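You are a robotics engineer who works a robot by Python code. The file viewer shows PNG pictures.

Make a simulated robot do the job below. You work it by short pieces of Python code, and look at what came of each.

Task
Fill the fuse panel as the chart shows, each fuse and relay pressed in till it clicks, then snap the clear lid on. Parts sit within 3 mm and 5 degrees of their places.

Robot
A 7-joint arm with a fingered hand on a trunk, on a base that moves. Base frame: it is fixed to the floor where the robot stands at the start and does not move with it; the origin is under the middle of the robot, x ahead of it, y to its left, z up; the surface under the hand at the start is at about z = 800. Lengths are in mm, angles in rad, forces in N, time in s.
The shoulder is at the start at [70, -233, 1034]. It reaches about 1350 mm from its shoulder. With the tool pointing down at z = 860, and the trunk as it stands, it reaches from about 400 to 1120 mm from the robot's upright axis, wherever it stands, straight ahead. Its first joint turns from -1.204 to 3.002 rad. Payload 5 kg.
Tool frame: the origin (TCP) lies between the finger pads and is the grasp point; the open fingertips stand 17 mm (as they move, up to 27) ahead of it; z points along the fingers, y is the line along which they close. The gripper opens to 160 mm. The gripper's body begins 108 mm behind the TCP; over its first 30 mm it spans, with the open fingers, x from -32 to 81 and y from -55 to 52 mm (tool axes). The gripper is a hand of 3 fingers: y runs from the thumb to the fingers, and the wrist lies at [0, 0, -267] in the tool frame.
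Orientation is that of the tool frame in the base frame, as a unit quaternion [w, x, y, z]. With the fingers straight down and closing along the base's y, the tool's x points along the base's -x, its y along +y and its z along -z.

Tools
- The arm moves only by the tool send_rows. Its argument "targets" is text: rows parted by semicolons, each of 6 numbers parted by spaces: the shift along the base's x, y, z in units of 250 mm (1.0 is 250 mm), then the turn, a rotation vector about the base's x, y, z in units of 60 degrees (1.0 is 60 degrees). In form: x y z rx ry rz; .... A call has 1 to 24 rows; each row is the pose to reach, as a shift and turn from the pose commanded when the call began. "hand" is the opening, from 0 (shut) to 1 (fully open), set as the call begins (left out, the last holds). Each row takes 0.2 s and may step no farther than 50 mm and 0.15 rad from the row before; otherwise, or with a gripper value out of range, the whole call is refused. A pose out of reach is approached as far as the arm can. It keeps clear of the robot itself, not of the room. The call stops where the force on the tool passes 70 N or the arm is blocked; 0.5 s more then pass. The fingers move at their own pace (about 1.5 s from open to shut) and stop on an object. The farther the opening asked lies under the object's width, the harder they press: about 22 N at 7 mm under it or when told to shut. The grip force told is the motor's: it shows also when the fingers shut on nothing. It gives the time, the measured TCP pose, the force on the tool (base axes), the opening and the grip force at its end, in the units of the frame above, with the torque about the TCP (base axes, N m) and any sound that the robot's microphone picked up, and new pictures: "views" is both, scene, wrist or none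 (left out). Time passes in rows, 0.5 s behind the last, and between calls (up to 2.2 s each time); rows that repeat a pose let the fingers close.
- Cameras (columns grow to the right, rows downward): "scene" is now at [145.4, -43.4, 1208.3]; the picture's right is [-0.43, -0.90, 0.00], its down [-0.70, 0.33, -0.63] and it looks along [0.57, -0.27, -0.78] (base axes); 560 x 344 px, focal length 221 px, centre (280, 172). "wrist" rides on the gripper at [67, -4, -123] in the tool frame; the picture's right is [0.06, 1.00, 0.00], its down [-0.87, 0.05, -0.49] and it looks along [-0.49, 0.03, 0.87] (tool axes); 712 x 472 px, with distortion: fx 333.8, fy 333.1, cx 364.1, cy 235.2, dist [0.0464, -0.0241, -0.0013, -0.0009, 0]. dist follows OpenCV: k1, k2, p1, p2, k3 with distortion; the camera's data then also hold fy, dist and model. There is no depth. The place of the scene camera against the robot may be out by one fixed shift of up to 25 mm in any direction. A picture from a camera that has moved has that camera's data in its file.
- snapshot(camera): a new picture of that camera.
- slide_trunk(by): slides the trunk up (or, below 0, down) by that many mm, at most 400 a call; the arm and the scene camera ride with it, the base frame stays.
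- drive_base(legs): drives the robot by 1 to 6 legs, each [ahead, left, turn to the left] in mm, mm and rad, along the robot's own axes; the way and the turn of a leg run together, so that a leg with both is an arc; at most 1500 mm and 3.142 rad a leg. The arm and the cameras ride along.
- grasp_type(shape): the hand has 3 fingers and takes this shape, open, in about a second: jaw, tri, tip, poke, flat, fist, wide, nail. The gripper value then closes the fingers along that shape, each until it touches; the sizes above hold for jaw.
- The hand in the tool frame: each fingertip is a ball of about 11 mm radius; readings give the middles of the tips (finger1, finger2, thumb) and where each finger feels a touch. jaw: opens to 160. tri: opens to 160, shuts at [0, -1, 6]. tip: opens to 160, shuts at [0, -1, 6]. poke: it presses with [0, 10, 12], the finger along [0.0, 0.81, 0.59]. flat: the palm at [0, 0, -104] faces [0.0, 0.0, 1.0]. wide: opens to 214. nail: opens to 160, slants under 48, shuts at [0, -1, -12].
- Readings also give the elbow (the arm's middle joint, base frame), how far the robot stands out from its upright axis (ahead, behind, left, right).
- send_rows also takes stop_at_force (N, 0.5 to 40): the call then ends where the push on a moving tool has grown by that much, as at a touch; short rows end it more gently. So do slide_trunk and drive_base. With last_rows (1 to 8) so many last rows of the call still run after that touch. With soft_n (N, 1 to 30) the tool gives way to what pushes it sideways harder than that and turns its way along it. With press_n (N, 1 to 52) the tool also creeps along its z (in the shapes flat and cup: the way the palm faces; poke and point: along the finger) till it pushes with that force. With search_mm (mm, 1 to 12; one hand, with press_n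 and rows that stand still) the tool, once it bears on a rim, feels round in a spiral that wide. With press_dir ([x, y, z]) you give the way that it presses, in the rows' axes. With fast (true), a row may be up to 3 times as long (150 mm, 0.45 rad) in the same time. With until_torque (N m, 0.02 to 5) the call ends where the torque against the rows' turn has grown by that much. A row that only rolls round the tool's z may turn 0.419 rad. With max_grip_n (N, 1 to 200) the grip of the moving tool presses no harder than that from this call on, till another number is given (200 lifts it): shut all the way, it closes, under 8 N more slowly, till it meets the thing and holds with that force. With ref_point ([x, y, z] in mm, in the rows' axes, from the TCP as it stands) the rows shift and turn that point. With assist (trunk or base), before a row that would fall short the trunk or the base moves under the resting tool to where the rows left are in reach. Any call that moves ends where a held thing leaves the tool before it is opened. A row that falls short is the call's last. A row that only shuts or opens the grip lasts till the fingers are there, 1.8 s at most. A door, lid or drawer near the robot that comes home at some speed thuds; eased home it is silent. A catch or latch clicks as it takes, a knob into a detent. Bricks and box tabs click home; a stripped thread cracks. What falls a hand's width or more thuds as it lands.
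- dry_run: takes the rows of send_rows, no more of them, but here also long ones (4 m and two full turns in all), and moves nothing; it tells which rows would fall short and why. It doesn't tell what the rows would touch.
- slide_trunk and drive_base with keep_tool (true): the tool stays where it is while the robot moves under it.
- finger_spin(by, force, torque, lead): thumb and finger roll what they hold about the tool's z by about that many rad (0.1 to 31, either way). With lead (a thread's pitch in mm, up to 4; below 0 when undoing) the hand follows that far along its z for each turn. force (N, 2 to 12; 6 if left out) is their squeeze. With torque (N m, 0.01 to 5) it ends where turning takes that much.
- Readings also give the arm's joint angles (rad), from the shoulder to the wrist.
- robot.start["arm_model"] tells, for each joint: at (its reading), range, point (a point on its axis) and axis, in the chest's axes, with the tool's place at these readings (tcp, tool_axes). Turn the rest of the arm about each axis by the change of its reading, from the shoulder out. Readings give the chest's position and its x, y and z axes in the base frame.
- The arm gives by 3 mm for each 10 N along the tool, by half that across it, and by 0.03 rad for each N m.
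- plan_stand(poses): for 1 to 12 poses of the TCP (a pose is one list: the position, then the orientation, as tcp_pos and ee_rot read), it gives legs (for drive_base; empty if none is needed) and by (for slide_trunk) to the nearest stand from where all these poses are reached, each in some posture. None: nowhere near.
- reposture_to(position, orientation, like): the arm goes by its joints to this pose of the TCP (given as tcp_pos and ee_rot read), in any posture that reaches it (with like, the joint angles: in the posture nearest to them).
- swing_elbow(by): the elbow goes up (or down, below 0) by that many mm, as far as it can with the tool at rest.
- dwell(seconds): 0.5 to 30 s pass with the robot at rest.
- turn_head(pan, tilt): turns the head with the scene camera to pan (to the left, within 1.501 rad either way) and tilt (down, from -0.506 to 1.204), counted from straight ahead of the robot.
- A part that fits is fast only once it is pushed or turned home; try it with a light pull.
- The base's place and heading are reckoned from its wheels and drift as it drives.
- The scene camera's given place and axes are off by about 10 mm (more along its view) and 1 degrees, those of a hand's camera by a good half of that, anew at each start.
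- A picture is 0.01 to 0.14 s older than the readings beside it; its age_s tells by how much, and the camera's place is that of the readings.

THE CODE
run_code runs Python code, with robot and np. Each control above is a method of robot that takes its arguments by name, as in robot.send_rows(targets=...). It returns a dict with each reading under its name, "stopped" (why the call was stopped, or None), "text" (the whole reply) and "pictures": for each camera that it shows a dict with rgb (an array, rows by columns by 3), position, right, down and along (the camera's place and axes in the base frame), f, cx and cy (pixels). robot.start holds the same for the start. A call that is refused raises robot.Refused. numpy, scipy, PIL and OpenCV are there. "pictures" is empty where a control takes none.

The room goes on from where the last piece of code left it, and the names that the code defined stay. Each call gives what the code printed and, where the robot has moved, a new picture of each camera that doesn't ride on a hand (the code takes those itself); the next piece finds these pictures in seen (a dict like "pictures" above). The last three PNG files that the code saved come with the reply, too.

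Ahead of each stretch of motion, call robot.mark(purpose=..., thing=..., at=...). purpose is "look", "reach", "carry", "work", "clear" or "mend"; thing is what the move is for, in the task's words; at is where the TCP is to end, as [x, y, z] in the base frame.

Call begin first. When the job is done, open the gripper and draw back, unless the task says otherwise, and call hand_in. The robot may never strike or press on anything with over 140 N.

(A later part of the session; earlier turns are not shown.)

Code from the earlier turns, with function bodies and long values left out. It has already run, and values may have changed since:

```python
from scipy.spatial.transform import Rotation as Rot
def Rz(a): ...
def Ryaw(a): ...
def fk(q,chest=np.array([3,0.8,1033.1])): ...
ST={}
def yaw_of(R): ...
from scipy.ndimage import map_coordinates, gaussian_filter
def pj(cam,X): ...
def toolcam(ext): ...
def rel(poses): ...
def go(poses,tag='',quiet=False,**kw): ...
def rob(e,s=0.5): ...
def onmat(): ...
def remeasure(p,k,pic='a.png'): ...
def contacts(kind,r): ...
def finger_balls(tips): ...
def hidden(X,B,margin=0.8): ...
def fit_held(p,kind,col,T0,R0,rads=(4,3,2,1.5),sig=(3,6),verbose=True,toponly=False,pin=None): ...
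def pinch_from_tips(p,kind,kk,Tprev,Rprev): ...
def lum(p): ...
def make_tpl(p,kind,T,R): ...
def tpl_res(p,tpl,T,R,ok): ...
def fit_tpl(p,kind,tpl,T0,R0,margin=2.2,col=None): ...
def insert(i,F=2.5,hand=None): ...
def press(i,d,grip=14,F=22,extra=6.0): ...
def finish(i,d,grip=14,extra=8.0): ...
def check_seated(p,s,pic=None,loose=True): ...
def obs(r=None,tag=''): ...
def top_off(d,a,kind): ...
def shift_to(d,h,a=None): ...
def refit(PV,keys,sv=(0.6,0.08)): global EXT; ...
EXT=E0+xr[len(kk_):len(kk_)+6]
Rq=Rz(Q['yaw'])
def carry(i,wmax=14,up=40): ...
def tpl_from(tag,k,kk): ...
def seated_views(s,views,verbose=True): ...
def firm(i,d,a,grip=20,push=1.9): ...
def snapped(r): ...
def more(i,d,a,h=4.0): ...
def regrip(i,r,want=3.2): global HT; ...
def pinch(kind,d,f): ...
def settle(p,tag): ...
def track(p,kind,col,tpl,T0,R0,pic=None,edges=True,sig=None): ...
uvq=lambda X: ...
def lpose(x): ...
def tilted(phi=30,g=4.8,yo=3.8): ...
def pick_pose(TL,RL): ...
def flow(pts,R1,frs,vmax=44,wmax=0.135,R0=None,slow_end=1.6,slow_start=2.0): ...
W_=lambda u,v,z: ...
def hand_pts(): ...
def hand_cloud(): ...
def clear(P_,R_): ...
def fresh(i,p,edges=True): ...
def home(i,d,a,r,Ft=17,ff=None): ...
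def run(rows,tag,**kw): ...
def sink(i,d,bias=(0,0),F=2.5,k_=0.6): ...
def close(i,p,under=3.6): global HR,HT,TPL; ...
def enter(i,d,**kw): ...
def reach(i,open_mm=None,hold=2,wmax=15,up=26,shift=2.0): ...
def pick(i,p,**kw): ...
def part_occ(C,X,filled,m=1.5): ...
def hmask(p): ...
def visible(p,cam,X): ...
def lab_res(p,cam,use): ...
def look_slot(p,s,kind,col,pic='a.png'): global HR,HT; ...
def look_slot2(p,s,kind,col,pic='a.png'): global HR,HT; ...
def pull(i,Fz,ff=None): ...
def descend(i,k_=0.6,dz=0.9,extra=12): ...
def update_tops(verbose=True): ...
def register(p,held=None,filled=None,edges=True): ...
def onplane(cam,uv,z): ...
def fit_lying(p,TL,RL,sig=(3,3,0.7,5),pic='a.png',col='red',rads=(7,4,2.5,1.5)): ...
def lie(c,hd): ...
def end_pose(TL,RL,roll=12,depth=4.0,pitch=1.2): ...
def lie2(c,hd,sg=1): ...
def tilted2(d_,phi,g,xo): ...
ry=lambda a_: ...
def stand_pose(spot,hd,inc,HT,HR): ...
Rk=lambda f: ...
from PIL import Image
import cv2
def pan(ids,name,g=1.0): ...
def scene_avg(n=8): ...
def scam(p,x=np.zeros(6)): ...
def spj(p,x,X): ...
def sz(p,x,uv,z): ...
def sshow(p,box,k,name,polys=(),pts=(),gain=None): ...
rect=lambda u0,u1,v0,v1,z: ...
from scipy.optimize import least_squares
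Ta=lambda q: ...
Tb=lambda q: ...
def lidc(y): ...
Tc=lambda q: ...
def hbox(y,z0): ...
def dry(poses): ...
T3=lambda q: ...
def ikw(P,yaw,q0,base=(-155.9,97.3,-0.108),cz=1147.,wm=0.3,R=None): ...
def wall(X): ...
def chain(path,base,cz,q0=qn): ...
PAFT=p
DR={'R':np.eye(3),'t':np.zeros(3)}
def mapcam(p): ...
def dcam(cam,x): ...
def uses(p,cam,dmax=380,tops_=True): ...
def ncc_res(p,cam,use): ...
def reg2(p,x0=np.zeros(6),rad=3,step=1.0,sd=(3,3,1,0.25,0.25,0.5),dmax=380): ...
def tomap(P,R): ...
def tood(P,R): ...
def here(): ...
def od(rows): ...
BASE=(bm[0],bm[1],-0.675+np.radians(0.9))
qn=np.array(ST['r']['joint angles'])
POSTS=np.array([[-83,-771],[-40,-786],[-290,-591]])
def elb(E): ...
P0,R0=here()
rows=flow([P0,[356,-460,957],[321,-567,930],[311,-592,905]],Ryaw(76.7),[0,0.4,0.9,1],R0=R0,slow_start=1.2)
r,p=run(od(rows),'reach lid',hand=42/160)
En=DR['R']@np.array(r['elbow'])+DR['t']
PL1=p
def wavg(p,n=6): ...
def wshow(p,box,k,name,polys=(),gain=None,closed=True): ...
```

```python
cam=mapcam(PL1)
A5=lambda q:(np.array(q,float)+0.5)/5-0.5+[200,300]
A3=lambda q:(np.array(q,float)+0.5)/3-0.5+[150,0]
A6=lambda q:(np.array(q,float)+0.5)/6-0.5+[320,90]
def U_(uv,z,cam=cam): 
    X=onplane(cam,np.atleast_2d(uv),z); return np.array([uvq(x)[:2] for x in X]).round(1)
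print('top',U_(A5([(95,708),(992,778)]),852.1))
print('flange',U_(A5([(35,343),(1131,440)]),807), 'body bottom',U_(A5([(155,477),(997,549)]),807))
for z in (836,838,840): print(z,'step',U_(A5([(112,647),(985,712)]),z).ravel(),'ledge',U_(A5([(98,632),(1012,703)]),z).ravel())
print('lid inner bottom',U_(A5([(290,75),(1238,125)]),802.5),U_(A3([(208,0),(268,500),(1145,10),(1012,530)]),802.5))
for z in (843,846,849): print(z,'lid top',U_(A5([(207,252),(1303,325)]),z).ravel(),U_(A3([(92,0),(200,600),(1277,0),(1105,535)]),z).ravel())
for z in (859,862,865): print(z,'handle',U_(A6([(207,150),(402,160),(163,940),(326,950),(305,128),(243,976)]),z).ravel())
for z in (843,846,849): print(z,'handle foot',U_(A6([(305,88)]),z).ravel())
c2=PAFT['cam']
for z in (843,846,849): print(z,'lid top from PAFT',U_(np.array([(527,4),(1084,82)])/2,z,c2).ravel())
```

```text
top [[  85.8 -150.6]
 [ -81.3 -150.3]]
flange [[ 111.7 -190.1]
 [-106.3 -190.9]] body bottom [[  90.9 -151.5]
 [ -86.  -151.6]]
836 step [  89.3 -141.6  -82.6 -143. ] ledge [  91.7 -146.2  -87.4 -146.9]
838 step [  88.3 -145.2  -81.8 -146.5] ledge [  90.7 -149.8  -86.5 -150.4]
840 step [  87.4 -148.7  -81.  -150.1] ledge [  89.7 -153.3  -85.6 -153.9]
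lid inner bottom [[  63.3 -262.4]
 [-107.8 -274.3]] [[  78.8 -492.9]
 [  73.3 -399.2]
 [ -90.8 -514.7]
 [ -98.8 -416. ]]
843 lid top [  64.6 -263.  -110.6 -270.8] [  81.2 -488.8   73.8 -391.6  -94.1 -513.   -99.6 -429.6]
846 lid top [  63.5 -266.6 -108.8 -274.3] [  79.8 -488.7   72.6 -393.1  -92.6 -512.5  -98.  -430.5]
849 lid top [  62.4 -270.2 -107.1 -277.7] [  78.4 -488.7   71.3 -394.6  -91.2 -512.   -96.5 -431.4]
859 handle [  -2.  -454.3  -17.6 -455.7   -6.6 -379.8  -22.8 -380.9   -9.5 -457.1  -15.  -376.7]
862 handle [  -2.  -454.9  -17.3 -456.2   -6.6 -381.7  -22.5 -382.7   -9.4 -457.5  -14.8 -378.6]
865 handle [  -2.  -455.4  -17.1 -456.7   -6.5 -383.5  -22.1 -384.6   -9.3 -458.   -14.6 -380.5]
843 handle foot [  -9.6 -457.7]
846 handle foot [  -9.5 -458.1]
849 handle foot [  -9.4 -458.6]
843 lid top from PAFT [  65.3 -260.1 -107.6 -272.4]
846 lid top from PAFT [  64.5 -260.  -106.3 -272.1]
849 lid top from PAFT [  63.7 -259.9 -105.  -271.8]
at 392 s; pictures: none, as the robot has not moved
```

```python
P0,R0=here(); Gl=W_(-11.9,-418,863.0); Rl=Ryaw(76.9); print(Gl,P0,ST['err'])
Gc=Gl+0.4*ST['err']+Rl[:,1]*0.5
rows=[(P0+(Gc-P0)*[min(1,f*1.6),min(1,f*1.6),f],Rl) for f in (0.4,0.72,0.92,1)]
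r,p=run(od(rows),'at lid',hand=30/160); PL2=wavg(p); print(here()[0],Gl)
Image.fromarray(p['rgb']).resize((1424,944),Image.BICUBIC).save('a.png')
```

```text
[ 308.84 -590.32  863.  ] [ 312.73 -592.26  905.21] [ 1.73 -0.29  0.  ]
at lid 4 rows, step 17 mm 0.01 rad
t=393.4 tcp_pos=[295.6, -596.4, 862.4] force=[0.2, -0.4, 0.1] ft_torque=[0.01, 0.02, -0.01] gripper_width=29.1 finger_force=0.1 stopped=None yaw=75.8 tilt= [ 0.05 -0.25] q= [2.119, 0.695, -2.269, 1.745, -1.18, 0.34, -1.021] | joints allow a turn about the tool's z of: [4.014, -1.92]
   M [ 294.83 -597.67  862.56] yaw 75.81 tilt [-0.06 -0.05] err [-2.26  0.47 -0.44] tips [[14.7, 26.5, 6.6], [-14.6, 26.0, 7.0], [0.1, -27.0, 5.6]]
[ 306.78 -589.89  862.56] [ 308.84 -590.32  863.  ]
at 393 s; pictures: scene, a.png
```

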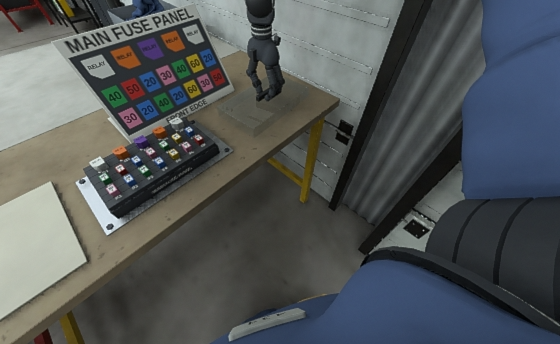

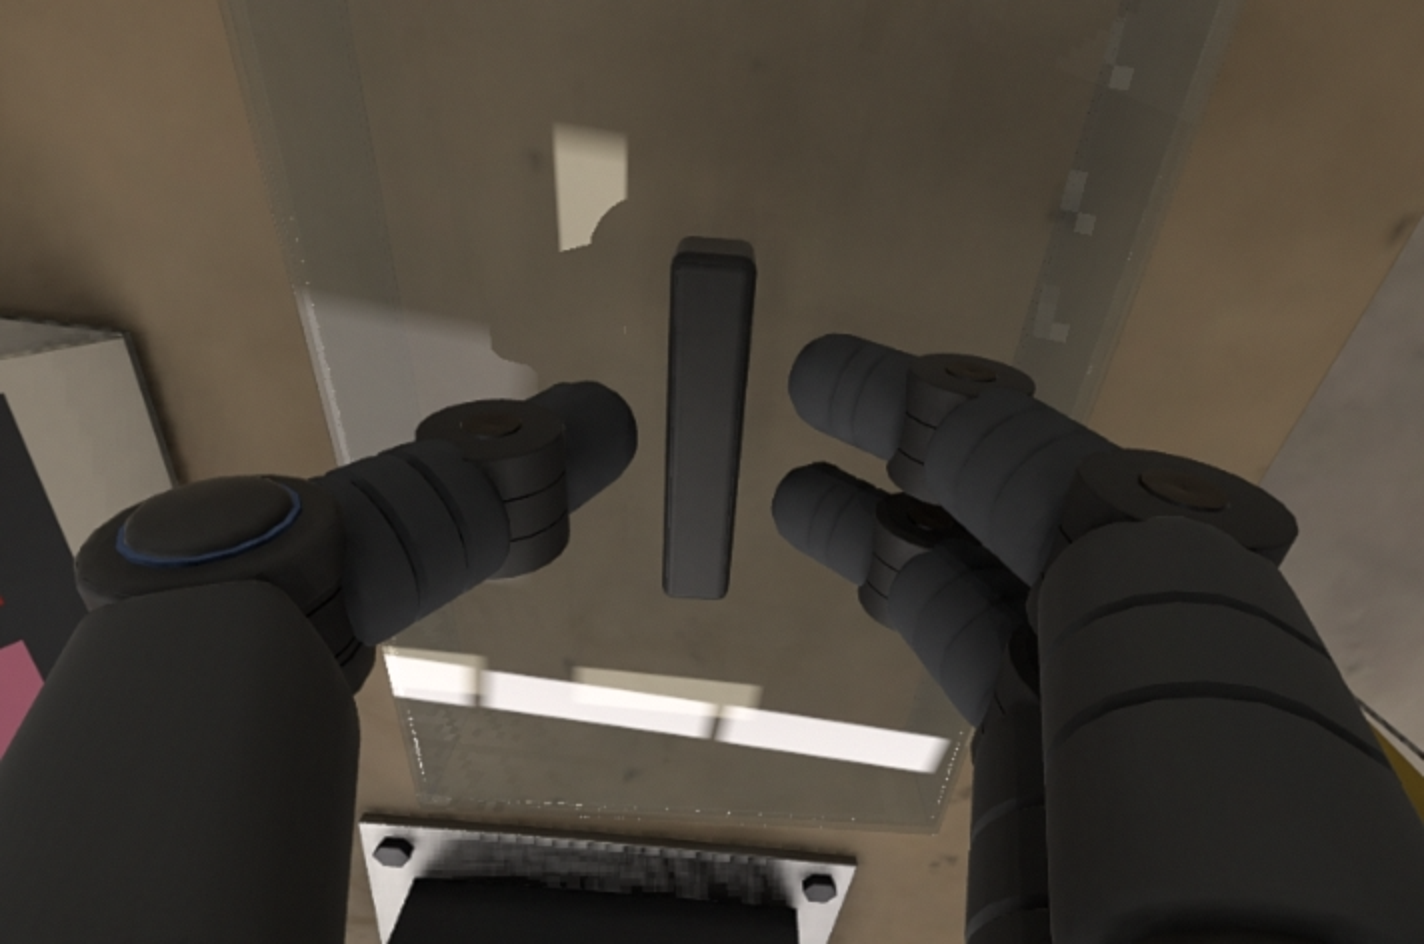

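```python
LD=dict(W=176.,L=306.,H=40.,Wi=171.5,Li=301.5,hw=16.,hl=79.,hz=18.5,hv=0.)
def lid_edges(m):
    W,L,H,Wi,Li,hw,hl,hz=[m[k] for k in('W','L','H','Wi','Li','hw','hl','hz')]; hv=m['hv']
    return {'top+':([W/2,-L/2,0],[W/2,L/2-4,0]),'top-':([-W/2,-L/2,0],[-W/2,L/2-4,0]),'topF':([-W/2+4,L/2,0],[W/2-4,L/2,0]),
     'bot+':([Wi/2,-Li/2,-H],[Wi/2,Li/2-6,-H]),'bot-':([-Wi/2,-Li/2,-H],[-Wi/2,Li/2-6,-H]),'botF':([-Wi/2+6,Li/2,-H],[Wi/2-6,Li/2,-H]),
     'h+':([hw/2,hv-hl/2+4,hz],[hw/2,hv+hl/2-4,hz]),'h-':([-hw/2,hv-hl/2+4,hz],[-hw/2,hv+hl/2-4,hz]),'hF':([-hw/2+3,hv+hl/2,hz],[hw/2-3,hv+hl/2,hz]),'hN':([-hw/2+3,hv-hl/2-0.3,0],[hw/2-3,hv-hl/2-0.3,0])}
def lid_meas(p,cam,T,R,m,rad=3,which=None):
    A=p.get('avg',p['rgb'].astype(float)); out=[]; hm=hmask(p)
    Lg=np.log(A+8); ch={'c':gaussian_filter(Lg[...,0]-Lg[...,2],0.8),'l':gaussian_filter(Lg.mean(2),0.5)}
    for k,(a_,b_) in lid_edges(m).items():
        if which and k not in which: continue
        a_=np.array(a_,float);b_=np.array(b_,float); n=int(np.linalg.norm(b_-a_)/(2.5 if k[0]=='h' else 6))+1
        for t in np.linspace(0,1,n):
            X=a_+(b_-a_)*t; e=(b_-a_)/np.linalg.norm(b_-a_); uv=pj(cam,np.array([X,X+e])@R.T+T)
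            if ((X@R.T+T-cam[0])@cam[1])[2]<40 or not(8<uv[0,0]<703 and 6<uv[0,1]<465): continue
            tt=uv[1]-uv[0]; tt/=np.linalg.norm(tt); nn=np.array([-tt[1],tt[0]])
            outw=X*[1,0,0] if k[-1] in'+-' else X*[0,1,0]; o2=pj(cam,((X+outw/np.linalg.norm(outw))@R.T+T)[None])[0]-uv[0]; nn*=np.sign(nn@o2)
            s=np.arange(-rad-1,rad+1.01,0.25); w_=np.arange(-3,3.1) if k[0]!='h' else np.arange(-1,1.1); G=uv[0]+s[:,None,None]*nn+w_[None,:,None]*tt
            if hm[np.clip(G[...,1].round().astype(int),0,471),np.clip(G[...,0].round().astype(int),0,711)].any(): continue
            prof=map_coordinates(ch['l' if k[0]=='h' else 'c'],[G[...,1],G[...,0]],order=1,mode='nearest').mean(1); g=np.gradient(gaussian_filter(prof,1.5))*(-1 if k[:3]=='bot' else 1)
            j=np.argmax(g[4:-4])+4
            if j in(4,len(g)-5) or g[j]<0.002: continue
            j2=j+0.5*(g[j-1]-g[j+1])/(g[j-1]-2*g[j]+g[j+1]); out.append((k,t,uv[0]+nn*(s[0]+0.25*j2),nn))
    return out
def lid_res(M,cam,T,R,m):
    E=lid_edges(m); X=np.array([np.array(E[k][0])*(1-t)+np.array(E[k][1])*t for k,t,u,n in M]); uv=pj(cam,X@R.T+T)
    return ((uv-np.array([x[2] for x in M]))*np.array([x[3] for x in M])).sum(1)
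def lid_polys(cam,T,R,m,col=(255,255,0)):
    out=[]
    for k,(a_,b_) in lid_edges(m).items():
        X=np.linspace(a_,b_,30)@R.T+T; X=X[((X-cam[0])@cam[1])[:,2]>40]; out.append((pj(cam,X),col))
    return out
keys=['W','L','H','Wi','Li','hw','hl','hz']
def unpack(y):
    m=dict(LD); m.update(dict(zip(keys,y[3:11]))); m['Li']=m['L']-(m['W']-m['Wi']); return np.r_[y[0],y[1],802.5+m['H']],Rz(y[2]),m
y=np.r_[Gl[:2],-13.1,[LD[k] for k in keys],np.zeros(6),np.zeros(6)]; y0=y.copy(); PV=[PL1,PL2]
for rad in (5,3,2):
    cams=[dcam(mapcam(q),y[11+6*j:17+6*j]) for j,q in enumerate(PV)]; MS=[lid_meas(q,c_,*unpack(y),rad) for q,c_ in zip(PV,cams)]
    def f(y):
        cams=[dcam(mapcam(q),y[11+6*j:17+6*j]) for j,q in enumerate(PV)]; T,R,m=unpack(y)
        return np.r_[np.concatenate([rob(lid_res(M,c_,T,R,m),0.4) for M,c_ in zip(MS,cams)]),y[11:]/np.tile([.5,.5,.4,.12,.12,.12],2)*0.5,(y[4]-y[3]-130)/0.5,y[7]-301]
    s_=least_squares(f,y,x_scale=0.2); y=s_.x
T,R,m=unpack(y); print(T,uvq(T),y[2],{k:round(v,2) for k,v in m.items()},y[11:])
for M,q,j in zip(MS,PV,(0,1)):
    c_=dcam(mapcam(q),y[11+6*j:17+6*j]); e=lid_res(M,c_,T,R,m); ks=np.array([x[0] for x in M]); print({k:(int((ks==k).sum()),np.median(e[ks==k]).round(2),e[ks==k].std().round(2)) for k in sorted(set(ks))})
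wshow(PL2,(80,0,660,472),2,'a.png',lid_polys(c_,T,R,m),gain=(10,140))
```

```text
[ 308.04 -591.26  847.33] [ -12.39 -419.14   -4.8 ] -13.342916114070954 {'W': np.float64(172.48), 'L': np.float64(302.27), 'H': np.float64(44.83), 'Wi': np.float64(171.1), 'Li': np.float64(300.89), 'hw': np.float64(15.19), 'hl': np.float64(76.74), 'hz': np.float64(18.84), 'hv': 0.0} [-0.34  0.15  0.02  0.19 -0.01  0.06  0.34 -0.15  0.36  0.13 -0.03 -0.06]
{np.str_('bot+'): (18, np.float64(-0.04), np.float64(0.3)), np.str_('bot-'): (14, np.float64(-0.13), np.float64(0.39)), np.str_('h+'): (28, np.float64(-0.06), np.float64(0.12)), np.str_('h-'): (28, np.float64(-0.1), np.float64(0.18)), np.str_('hF'): (4, np.float64(-0.38), np.float64(0.13)), np.str_('hN'): (4, np.float64(-0.03), np.float64(0.09)), np.str_('top+'): (20, np.float64(0.06), np.float64(0.47)), np.str_('top-'): (12, np.float64(0.01), np.float64(0.23)), np.str_('topF'): (22, np.float64(0.07), np.float64(0.46))}
{np.str_('bot+'): (11, np.float64(-0.11), np.float64(0.49)), np.str_('bot-'): (12, np.float64(0.17), np.float64(0.32)), np.str_('botF'): (3, np.float64(0.75), np.float64(0.57)), np.str_('h+'): (28, np.float64(0.04), np.float64(0.12)), np.str_('h-'): (28, np.float64(0.01), np.float64(0.13)), np.str_('hF'): (4, np.float64(0.14), np.float64(0.11)), np.str_('hN'): (4, np.float64(0.06), np.float64(0.09)), np.str_('top+'): (12, np.float64(0.23), np.float64(0.56)), np.str_('top-'): (10, np.float64(-0.09), np.float64(0.79)), np.str_('topF'): (20, np.float64(-0.03), np.float64(0.36))}
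at 393 s; pictures: a.png
```

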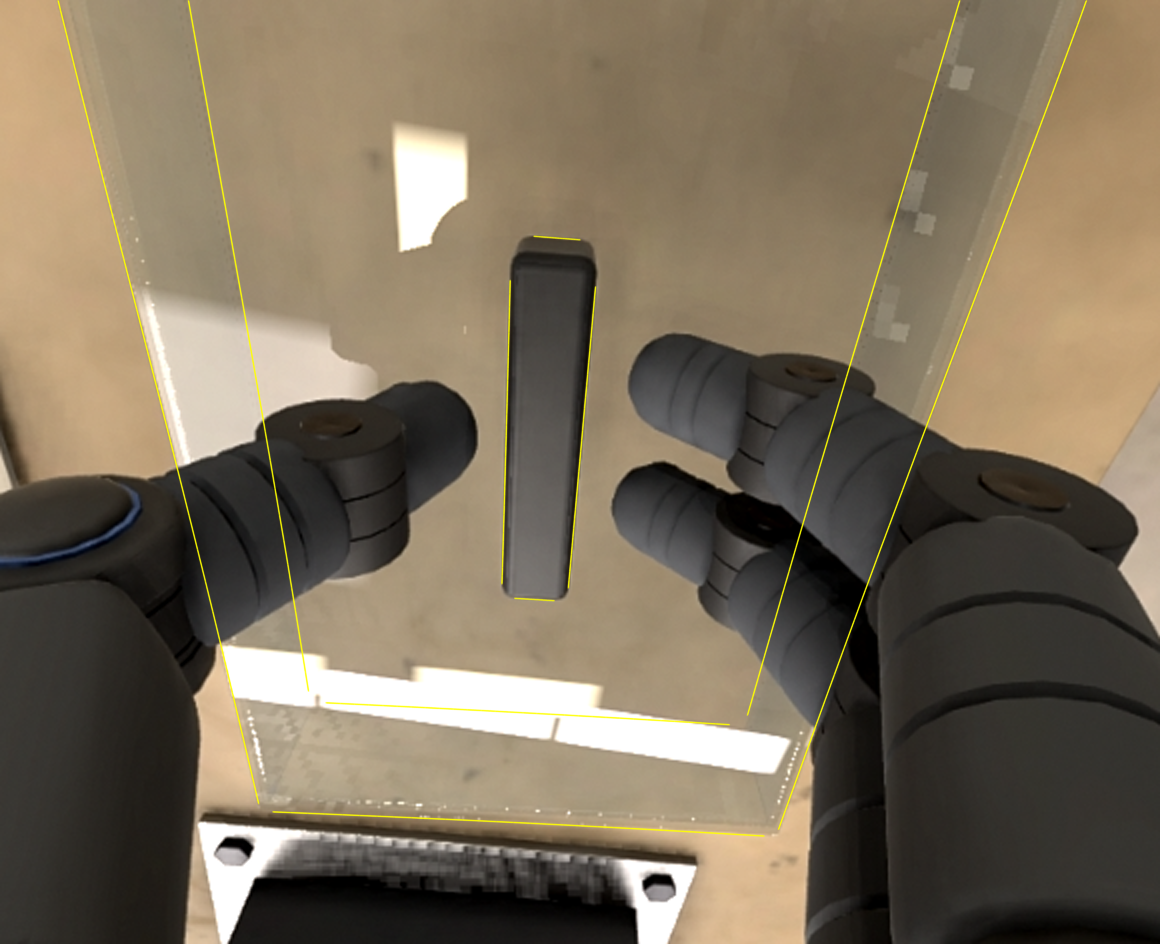

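```python
for tw in (4.0,5.0):
    def f(y):
        cams=[dcam(mapcam(q),y[11+6*j:17+6*j]) for j,q in enumerate(PV)]; T,R,m=unpack(y)
        return np.r_[np.concatenate([rob(lid_res(M,c_,T,R,m),0.4) for M,c_ in zip(MS,cams)]),y[11:]/np.tile([.5,.5,.6,.12,.12,.12],2)*0.5,(y[4]-y[3]-130)/0.5,y[7]-301,(y[3]-y[6]-tw)/0.1]
    s_=least_squares(f,y,x_scale=0.2); y=s_.x
    T,R,m=unpack(y); print(s_.cost,T,uvq(T),y[2],{k:round(float(v),2) for k,v in m.items()},y[11:])
    for M,q,j in zip(MS,PV,(0,1)):
        c_=dcam(mapcam(q),y[11+6*j:17+6*j]); e=lid_res(M,c_,T,R,m); ks=np.array([x[0] for x in M]); print('  ',{str(k):float(np.median(e[ks==k]).round(2)) for k in sorted(set(ks))})
    if tw==4.0: YL=y.copy()
wshow(PL2,(180,320,520,440),4,'a.png',gain=(40,130))
wshow(PL2,(100,0,220,160),6,'b.png',gain=(50,110))
```

```text
20.49255521342754 [ 308.29 -590.15  844.81] [ -12.48 -418.     -7.32] -13.340009624330007 {'W': 175.03, 'L': 304.96, 'H': 42.31, 'Wi': 171.03, 'Li': 300.97, 'hw': 15.56, 'hl': 78.81, 'hz': 17.92, 'hv': 0.0} [-0.2   0.13  0.13  0.11  0.04  0.04  0.2  -0.13  0.12 -0.01 -0.05 -0.04]
   {'bot+': -0.2, 'bot-': -0.2, 'h+': -0.02, 'h-': -0.05, 'hF': -0.05, 'hN': 0.02, 'top+': 0.16, 'top-': 0.06, 'topF': 0.03}
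   {'bot+': 0.01, 'bot-': 0.43, 'botF': 2.95, 'h+': 0.02, 'h-': -0.01, 'hF': 0.03, 'hN': -0.01, 'top+': -0.12, 'top-': -0.34, 'topF': -0.02}
21.482263804014128 [ 308.37 -589.78  843.86] [ -12.51 -417.63   -8.27] -13.33395689427012 {'W': 175.92, 'L': 305.92, 'H': 41.36, 'Wi': 170.93, 'Li': 300.93, 'hw': 15.68, 'hl': 79.49, 'hz': 17.63, 'hv': 0.0} [-0.15  0.13  0.1   0.08  0.06  0.04  0.15 -0.13 -0.05 -0.05 -0.05 -0.04]
   {'bot+': -0.28, 'bot-': -0.24, 'h+': -0.01, 'h-': -0.04, 'hF': 0.03, 'hN': 0.04, 'top+': 0.19, 'top-': 0.09, 'topF': 0.01}
   {'bot+': 0.08, 'bot-': 0.5, 'botF': 3.72, 'h+': 0.01, 'h-': -0.02, 'hF': -0.02, 'hN': -0.04, 'top+': -0.2, 'top-': -0.41, 'topF': -0.02}
at 393 s; pictures: a.png, b.png
```

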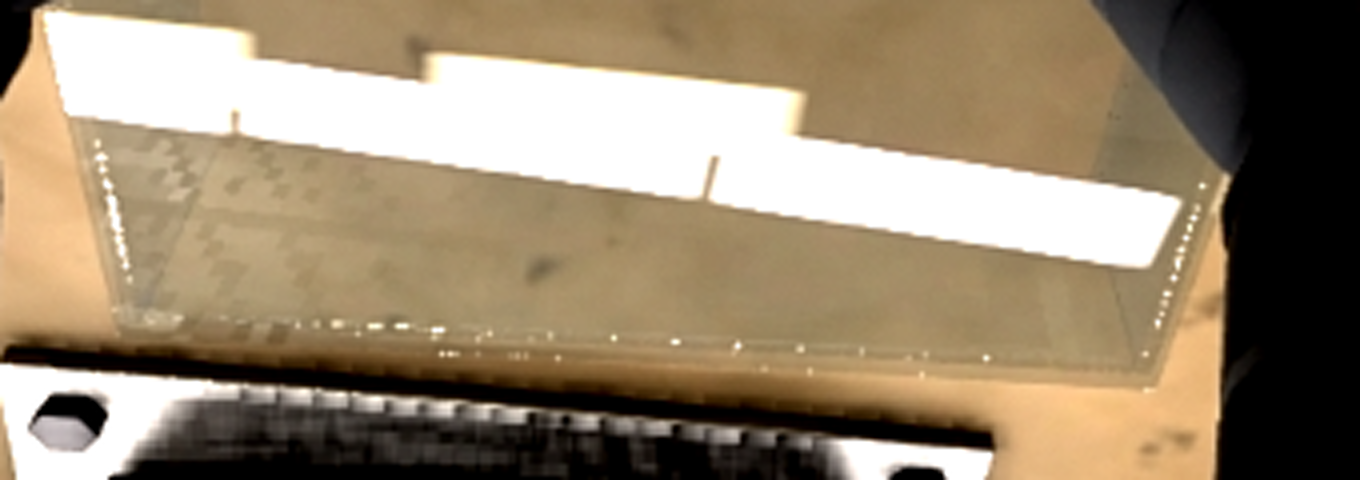

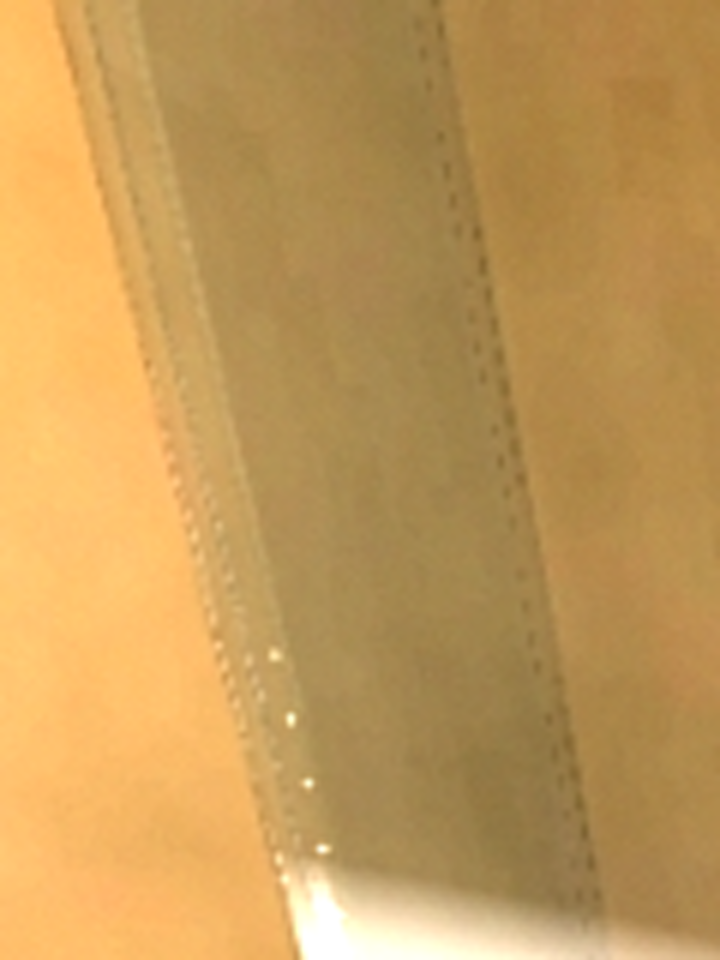

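```python
T,R,m=unpack(y); LD.update({k:float(v) for k,v in m.items()}); LT0=(T,R)
P0,R0=here()
r,p=go(od([(P0+[0.6,0,0],R0)]*3),'grip lid',hand=0.0,max_grip_n=200); PL3=wavg(p,4)
TC=toolcam(EXT)
def held_fit(p,Tt,Rt,rads=(4,2,1.5),which=None,sdp=(3,3,1.0,2,2,2)):
    "lid pose in the tool frame"
    x=np.zeros(6); pose=lambda x:(Tt+x[:3],Rot.from_rotvec(np.radians(x[3:])).as_matrix()@Rt)
    for rad in rads:
        M=lid_meas(p,TC,*pose(x),LD,rad,which); wt=np.array([1.5 if k[0][0]=='h' else 1 for k in M])
        s_=least_squares(lambda x:np.r_[rob(lid_res(M,TC,*pose(x),LD),0.3)*wt,x/sdp*0.3],x+1e-4,x_scale=0.2); x=s_.x
    e=lid_res(M,TC,*pose(x),LD); ks=np.array([k[0] for k in M]); T_,R_=pose(x)
    print('held',T_.round(2),'change',x.round(2),'sd',(0.3*np.sqrt(np.diag(np.linalg.inv(s_.jac.T@s_.jac)))).round(2)); print('    ',{str(k):(int((ks==k).sum()),float(np.median(e[ks==k]).round(2)),float(e[ks==k].std().round(2))) for k in sorted(set(ks))})
    return T_,R_
Pm,Rm=here(); LH=held_fit(PL3,Rm.T@(T-Pm),Rm.T@R)
Tw,Rw=Pm+Rm@LH[0],Rm@LH[1]; print(Tw,Rot.from_matrix(Rw).as_euler('xyz',degrees=True))
wshow(PL3,(80,0,660,472),2,'a.png',lid_polys(TC,*LH,LD),gain=(10,140))
```

```text
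t=395.3 tcp_pos=[296.2, -596.7, 863.9] force=[0.1, 1.6, -0.3] ft_torque=[0.04, 0.05, -0.01] gripper_width=9.7 finger_force=22.2 stopped=None yaw=75.8 tilt= [-0.09 -0.07] q= [2.117, 0.693, -2.267, 1.747, -1.182, 0.34, -1.019] | mean force: [0.36, 0.0, 0.11] / touch: [[14.5, 7.7, 6.2], [-15.3, 7.6, 5.9], [0.1, -7.5, 5.1]] / joints allow a turn about the tool's z of: [4.014, -1.92]
   M [ 295.48 -596.9   863.51] yaw 75.86 tilt [ 0.02 -0.08] err [0.06 0.78 0.94] tips [[14.6, 15.8, 5.9], [-15.3, 15.8, 5.4], [0.4, -16.6, 5.1]]
held [ 0.65 -0.03 18.31] change [ 0.23  1.03 -1.34  0.07 -0.05  0.01] sd [0.02 0.01 0.03 0.02 0.01 0.02]
     {'bot+': (10, 0.12, 0.45), 'bot-': (10, 0.23, 0.37), 'botF': (1, -0.53, 0.0), 'h+': (17, 0.07, 0.12), 'h-': (4, 0.19, 0.19), 'hF': (4, -0.12, 0.12), 'hN': (4, -0.02, 0.1), 'top+': (12, -0.07, 0.55), 'top-': (11, -0.49, 0.78), 'topF': (16, 0.04, 0.36)}
[ 307.32 -589.77  845.2 ] [  0.05  -0.07 -13.35]
at 395 s; pictures: scene, a.png
```

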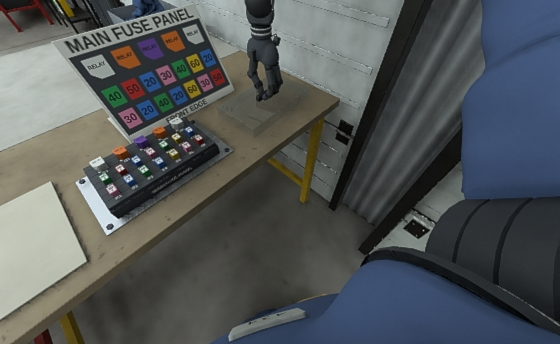

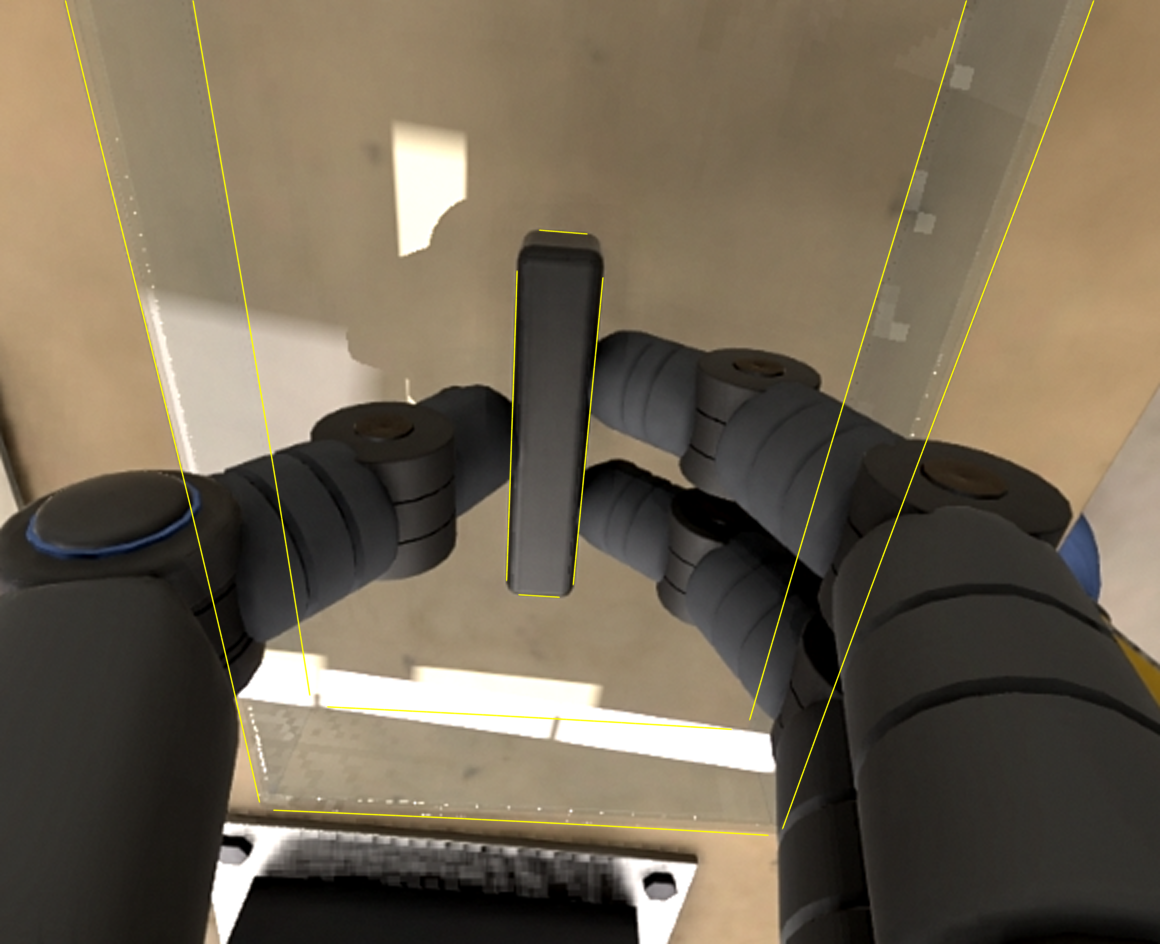

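```python
UC,VC=2.6,-0.3
def tool_for_lid(zrim,du=0,dv=0,LHx=None):
    Tt,Rt=LH if LHx is None else LHx; Rt_=Rq@Rt.T; return W_(UC+du,VC+dv,zrim+LD['H'])-Rt_@Tt,Rt_
P0,R0=here(); P1,R1=tool_for_lid(868); print(P1,yaw_of(R1),np.degrees(R1[:2,2]))
u0,v0=uvq(P0)[:2]
pts=[P0,P0+[0,0,22],W_(u0+2,v0+30,925),W_(-6,-300,953),W_(0,-150,960),W_(2,-35,958),P1+[0,-2,16],P1]
rows=flow(pts,R1,[0,0,0.05,0.3,0.65,0.95,1,1],vmax=40,R0=R0,slow_start=3.5,slow_end=3.5)
print(len(rows),robot.dry_run(targets=rel(od(rows)))['text'])
for P_,R_ in rows: print(uvq(P_)[:2].round(),'rim z %.0f'%(P_[2]-59.7))
```

```text
[ 445.66 -194.66  927.67] 73.00861581663263 [-0.07 -0.11]
14 every row is in reach
fingertips at the last pose, as now bent (base frame): [[419.0, -214.0, 920.0], [429.0, -185.0, 920.0], [455.0, -210.0, 921.0]]
[ -14. -417.] rim z 818
[ -13. -405.] rim z 850
[ -11. -374.] rim z 873
[  -8. -339.] rim z 886
[  -6. -301.] rim z 893
[  -4. -263.] rim z 896
[  -3. -225.] rim z 898
[  -1. -187.] rim z 900
[   0. -149.] rim z 900
[   1. -111.] rim z 900
[  1. -73.] rim z 900
[  2. -35.] rim z 898
[ 3. -1.] rim z 883
[3. 0.] rim z 868
at 395 s; pictures: scene
```

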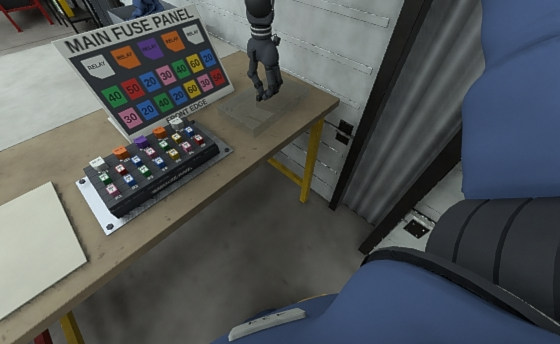

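```python
rows=[(P0+[0,0,8],R0),(P0+[0.3,1,24],R0)]+rows[1:11]+[tool_for_lid(z,0,dv) for z,dv in((899,-41),(895,-17),(887,-4),(876,0),(868,0))]
robot.mark(purpose='carry',thing='clear lid onto the fuse panel',at=tood(*tool_for_lid(840.5))[0].tolist())
ST['yaw_next']=72
r,p=run(od(rows),'carry lid'); PL4=wavg(p,6); print(here()[0],P1,r.get('heard'))
Image.fromarray(p['avg'].astype(np.uint8)).resize((1424,944),Image.BICUBIC).save('a.png')
```

```text
carry lid 17 rows, step 38 mm 0.01 rad
t=399.1 tcp_pos=[439.0, -204.8, 926.6] force=[-0.5, -0.4, -2.8] ft_torque=[0.02, -0.05, -0.05] gripper_width=9.6 finger_force=22.3 stopped=None yaw=72.3 tilt= [-0.03 -0.73] q= [2.098, 0.22, -1.929, 1.901, -1.196, 0.4, -0.271] | touch: [[15.3, 8.1, 6.2], [-14.4, 8.2, 5.6], [0.2, -8.1, 5.0]] / joints allow a turn about the tool's z of: [3.316, -2.793]
   M [ 438.29 -205.44  926.53] yaw 72.36 tilt [-0.1  -0.64] err [-1.6  -0.76 -1.14] tips [[14.6, 15.8, 5.9], [-15.4, 16.1, 6.9], [0.4, -16.6, 5.1]]
[ 444.07 -195.45  926.53] [ 445.66 -194.66  927.67] None
at 399 s; pictures: scene, a.png
```

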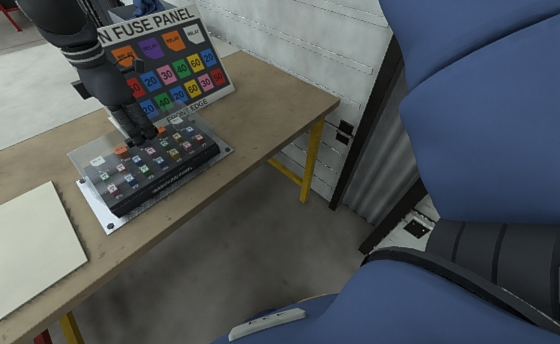

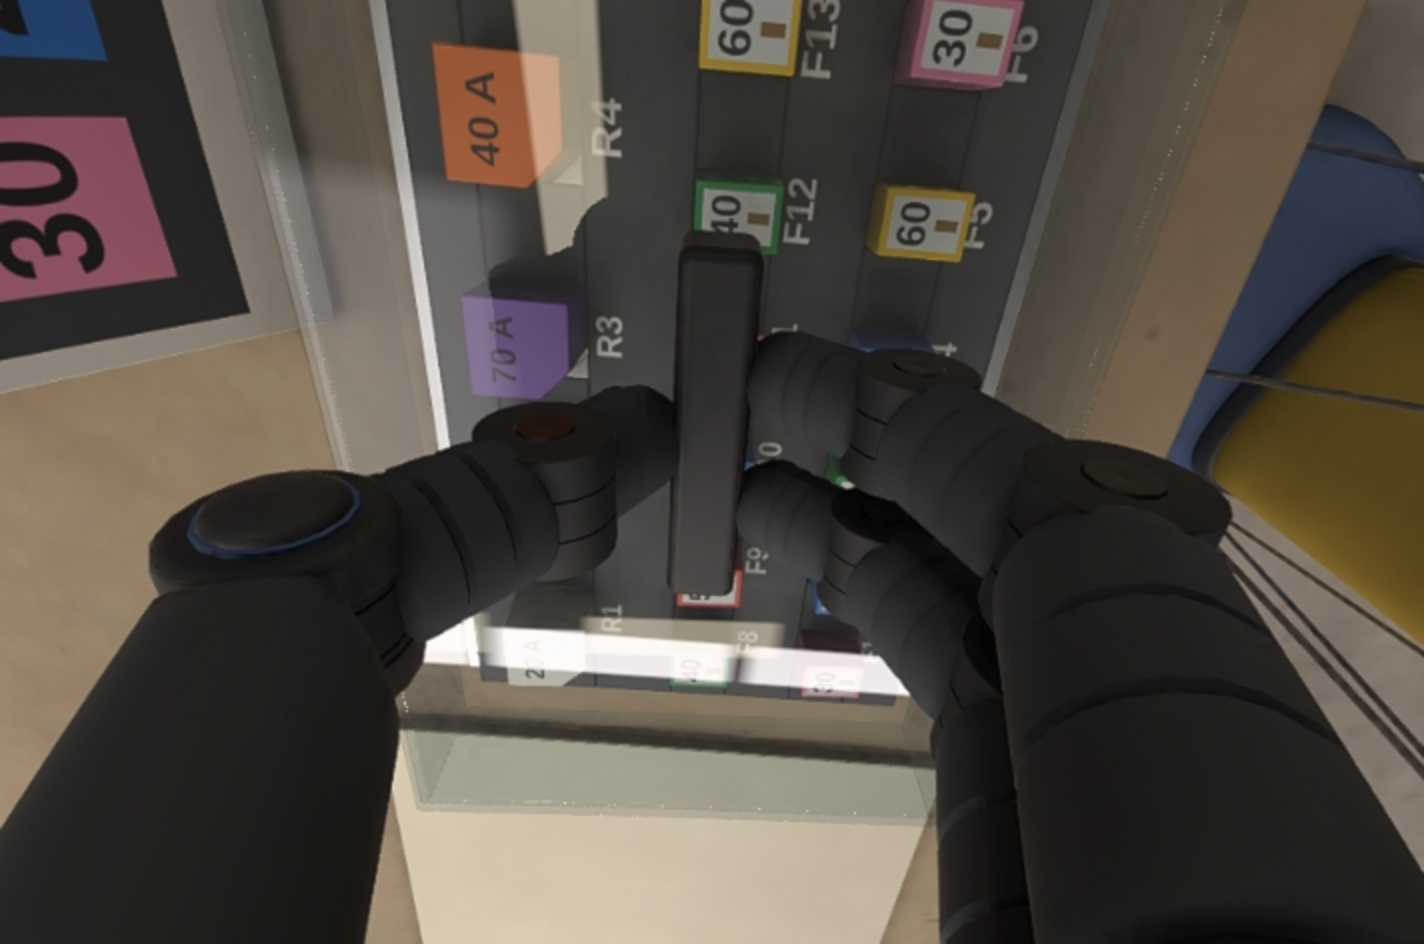

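```python
def mask_handle(p,LHx):
    p.pop('hm2',None); hm=hmask(p).astype(np.uint8); B=np.array([[a*10,b*42,c_] for a in(-1,1) for b in(-1,1) for c_ in(0,21)])@LHx[1].T+LHx[0]
    hm2=hm.copy(); cv2.fillConvexPoly(hm2,cv2.convexHull(pj(TC,B).astype(np.int32)),1); return hm>0,hm2>0
def reg_lid(p):
    h1,h2=mask_handle(p,LH); p['hm2']=h2; p['rgb0']=p.get('rgb0',p['rgb']); p['rgb']=np.clip(p['avg']+0.5,0,255).astype(np.uint8); p.pop('Ls',None)
    x=reg2(p,rad=4,sd=(3,3,1,0.2,0.2,0.6)); p['hm2']=h1; return x
x=reg_lid(PL4)
L4=held_fit(PL4,*LH,which=['h+','h-','hF','hN','topF','top+','top-'])
def lid_vs(p,LHx):
    Pt,Rt=p['TP']; Tw=Pt+Rt@LHx[0]; Rw=Rt@LHx[1]; rim=Tw+Rw@[0,0,-LD['H']]; e=Rot.from_matrix(Rq.T@Rw).as_rotvec(degrees=True); d_=uvq(rim)-[UC,VC,0]
    cs=np.array([uvq(Tw+Rw@[a*LD['Wi']/2,b*LD['Li']/2,-LD['H']])-[UC+a*LD['Wi']/2,VC+b*LD['Li']/2,0] for a,b in((1,1),(-1,1),(-1,-1),(1,-1))])
    print('rim centre vs panel',d_.round(2),'ang',e.round(2),'corners',cs.round(1).tolist()); return d_,e
lid_vs(PL4,L4)
def panel_polys(cam):
    c_=[W_(u,v,852.1) for u,v in((87.3,149.2),(-82,149.2),(-82,-149.8),(87.3,-149.8))]; out=[]
    for j in range(4):
        X=np.linspace(c_[j],c_[(j+1)%4],40); X=X[((X-cam[0])@cam[1])[:,2]>40]; out.append((pj(cam,X),(0,255,0)))
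    return out
wshow(PL4,(80,0,660,472),2,'a.png',lid_polys(TC,*L4,LD)+panel_polys(PL4['cam']),gain=(10,170))
wshow(PL4,(90,0,250,240),5,'b.png',gain=(40,170))
wshow(PL4,(470,0,640,230),5,'c.png',gain=(40,140))
```

```text
reg carry lid [ 0.6  -0.22 -0.27 -0.02 -0.07 -0.01] sd [0.53 0.35 0.24 0.1  0.15 0.05] 14 rms 0.13 tool [ 444.82 -195.73  926.25] yaw 73.24 tilt [-0.03 -0.66]
held [ 0.57 -0.38 18.97] change [-0.08 -0.35  0.67  1.33  0.66  0.11] sd [0.02 0.01 0.02 0.02 0.01 0.02]
     {'h+': (17, 0.04, 0.12), 'h-': (4, 0.11, 0.21), 'hF': (4, -0.63, 0.19), 'hN': (4, -0.13, 0.17), 'top+': (13, 0.02, 0.21), 'top-': (11, 0.08, 0.25), 'topF': (19, 0.01, 0.2)}
rim centre vs panel [ 1.03 -2.2  13.82] ang [-1.18 -1.53  0.13] corners [[0.7, -2.0, 13.0], [0.8, -2.5, 8.5], [1.4, -2.4, 14.6], [1.3, -1.9, 19.2]]
at 399 s; pictures: a.png, b.png, c.png
```

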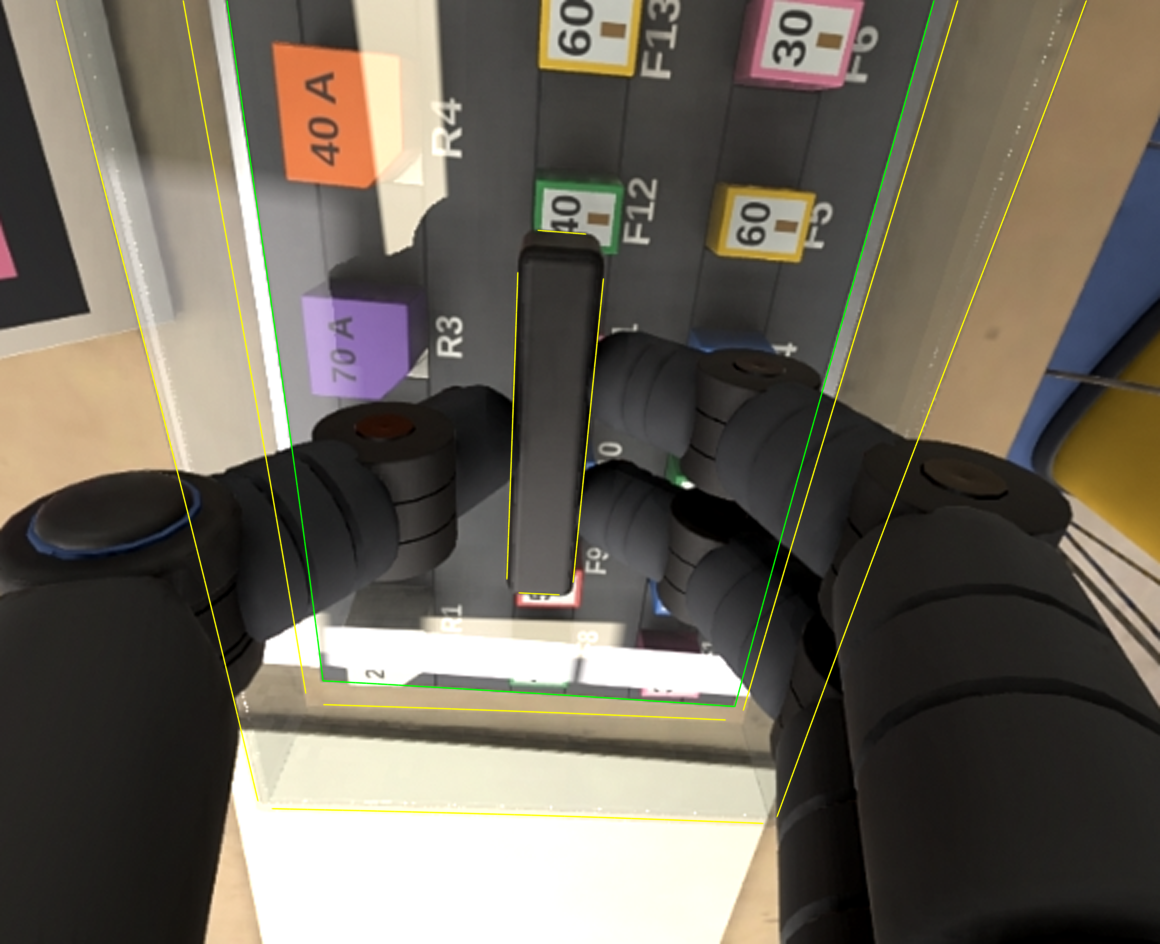

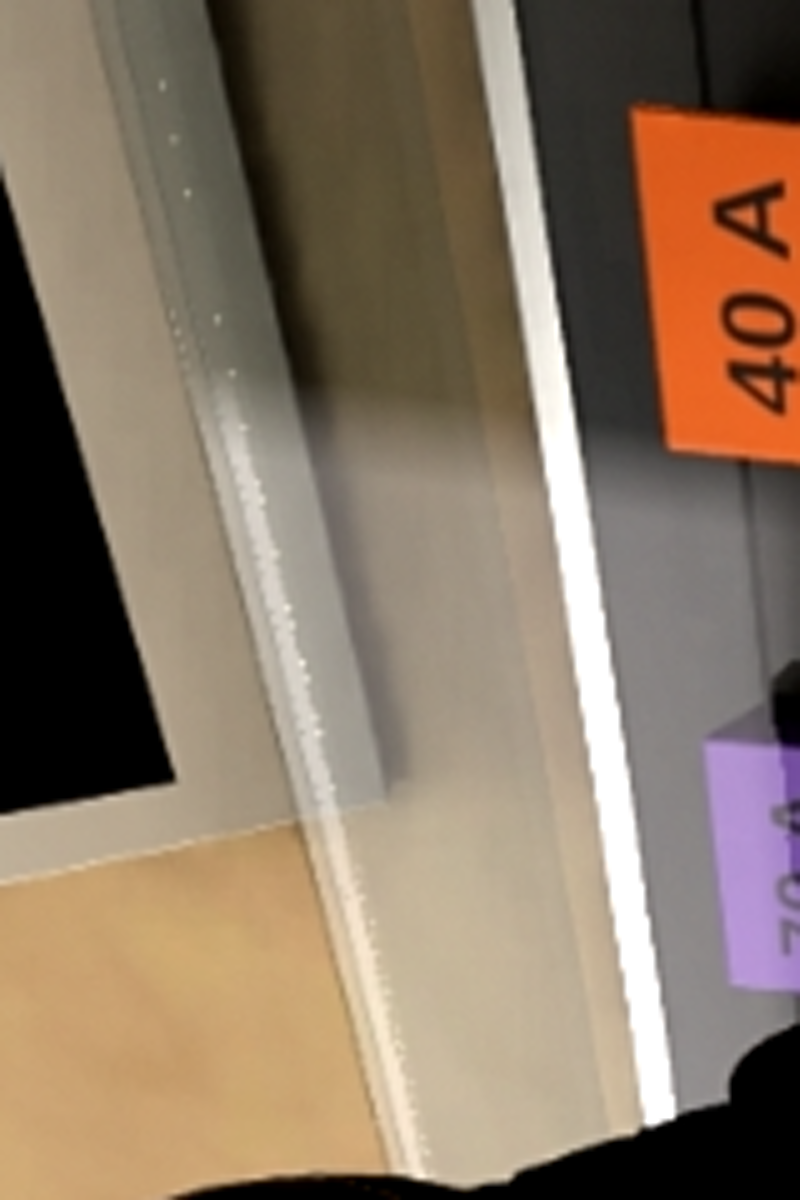

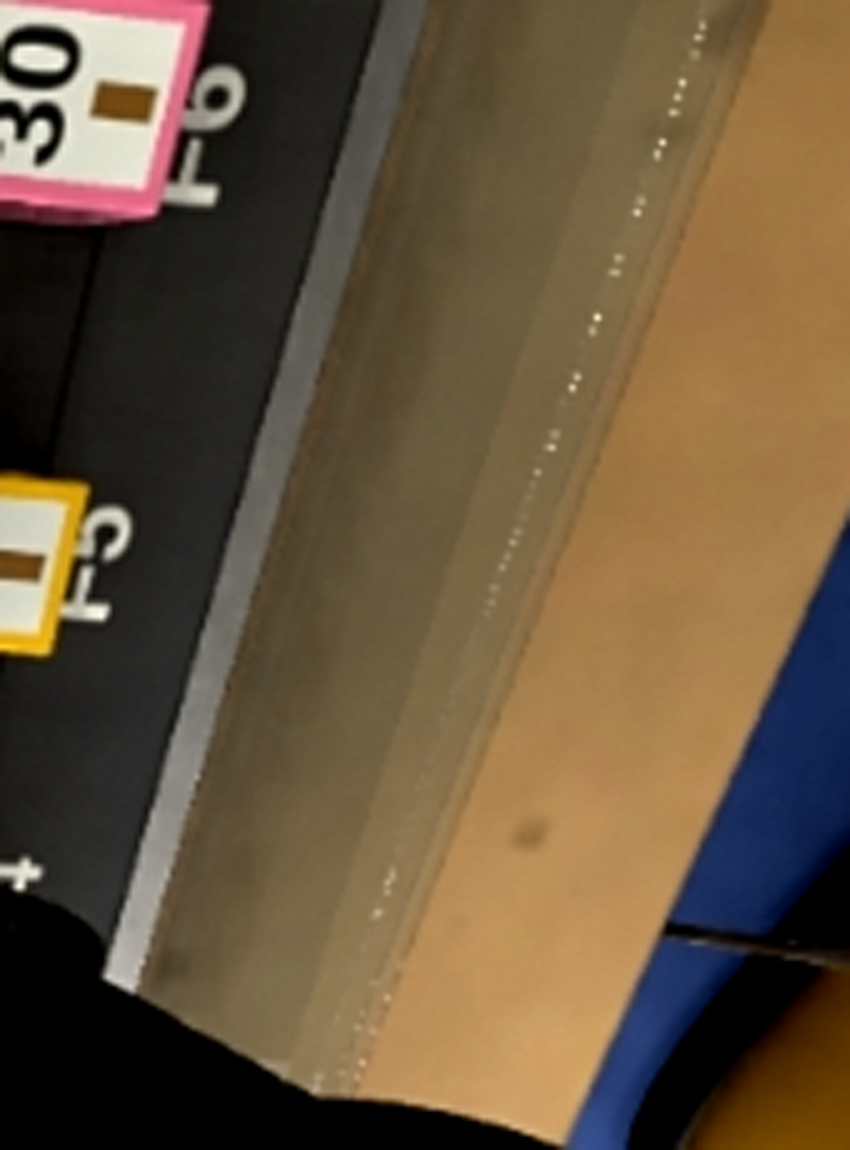

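```python
L4b=held_fit(PL4,*L4,rads=(2.5,1.5)); lid_vs(PL4,L4b)
def panel_edge_check(p):
    A=p['avg'].mean(2); cam=p['cam']; hm=hmask(p); out={}
    for nm,a_,b_,dirn in (('u+',(87.3,-100),(87.3,149),(1,0)),('u-',(-82,-100),(-82,149),(-1,0)),('v+',(-80,149.2),(85,149.2),(0,1))):
        res=[]
        for t in np.linspace(0,1,50):
            q=np.array(a_)*(1-t)+np.array(b_)*t; s=np.arange(-3,3.01,0.1); X=np.array([W_(*(q+np.array(dirn)*e),852.1) for e in s]); uv=pj(cam,X)
            if uv[:,1].min()<3 or ((X-cam[0])@cam[1])[:,2].min()<40 or hm[uv[:,1].round().astype(int).clip(0,471),uv[:,0].round().astype(int).clip(0,711)].any(): continue
            pr=map_coordinates(A,[uv[:,1],uv[:,0]],order=3); g=np.gradient(gaussian_filter(pr,2)); j=np.argmax(g[3:-3])+3
            if g[j]>0.5: res.append((q[1] if nm!='v+' else q[0],s[j]))
        res=np.array(res); out[nm]=res
        if len(res): print(nm,len(res),'offset %.2f'%np.median(res[:,1]),'sd %.2f'%res[:,1].std(),'at',res[[0,-1],0].round(),res[:3,1].round(1),res[-3:,1].round(1))
    return out
o=panel_edge_check(PL4)
```

```text
held [ 0.57 -0.39 18.94] change [-0.   -0.   -0.03  0.05 -0.01  0.01] sd [0.02 0.01 0.02 0.02 0.01 0.02]
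     {'bot+': (12, -0.32, 0.25), 'botF': (12, -0.28, 0.5), 'h+': (17, 0.03, 0.12), 'h-': (4, 0.14, 0.22), 'hF': (4, -0.57, 0.19), 'hN': (4, -0.15, 0.17), 'top+': (13, 0.16, 0.21), 'top-': (11, 0.02, 0.25), 'topF': (19, 0.09, 0.22)}
rim centre vs panel [ 1.07 -2.19 13.86] ang [-1.17 -1.57  0.12] corners [[0.8, -2.0, 13.1], [0.8, -2.4, 8.4], [1.4, -2.4, 14.6], [1.3, -1.9, 19.3]]
u+ 19 offset 0.50 sd 0.06 at [-75.  17.] [0.4 0.4 0.5] [0.5 0.4 0.5]
u- 16 offset -0.15 sd 0.09 at [-90. -14.] [-0.1 -0.1 -0.1] [-0.1 -0.3 -0.1]
v+ 32 offset 0.10 sd 0.74 at [-43.  68.] [-0.1  0.2  0.5] [ 0.8 -2.7 -2.7]
at 399 s; pictures: none, as the robot has not moved
```

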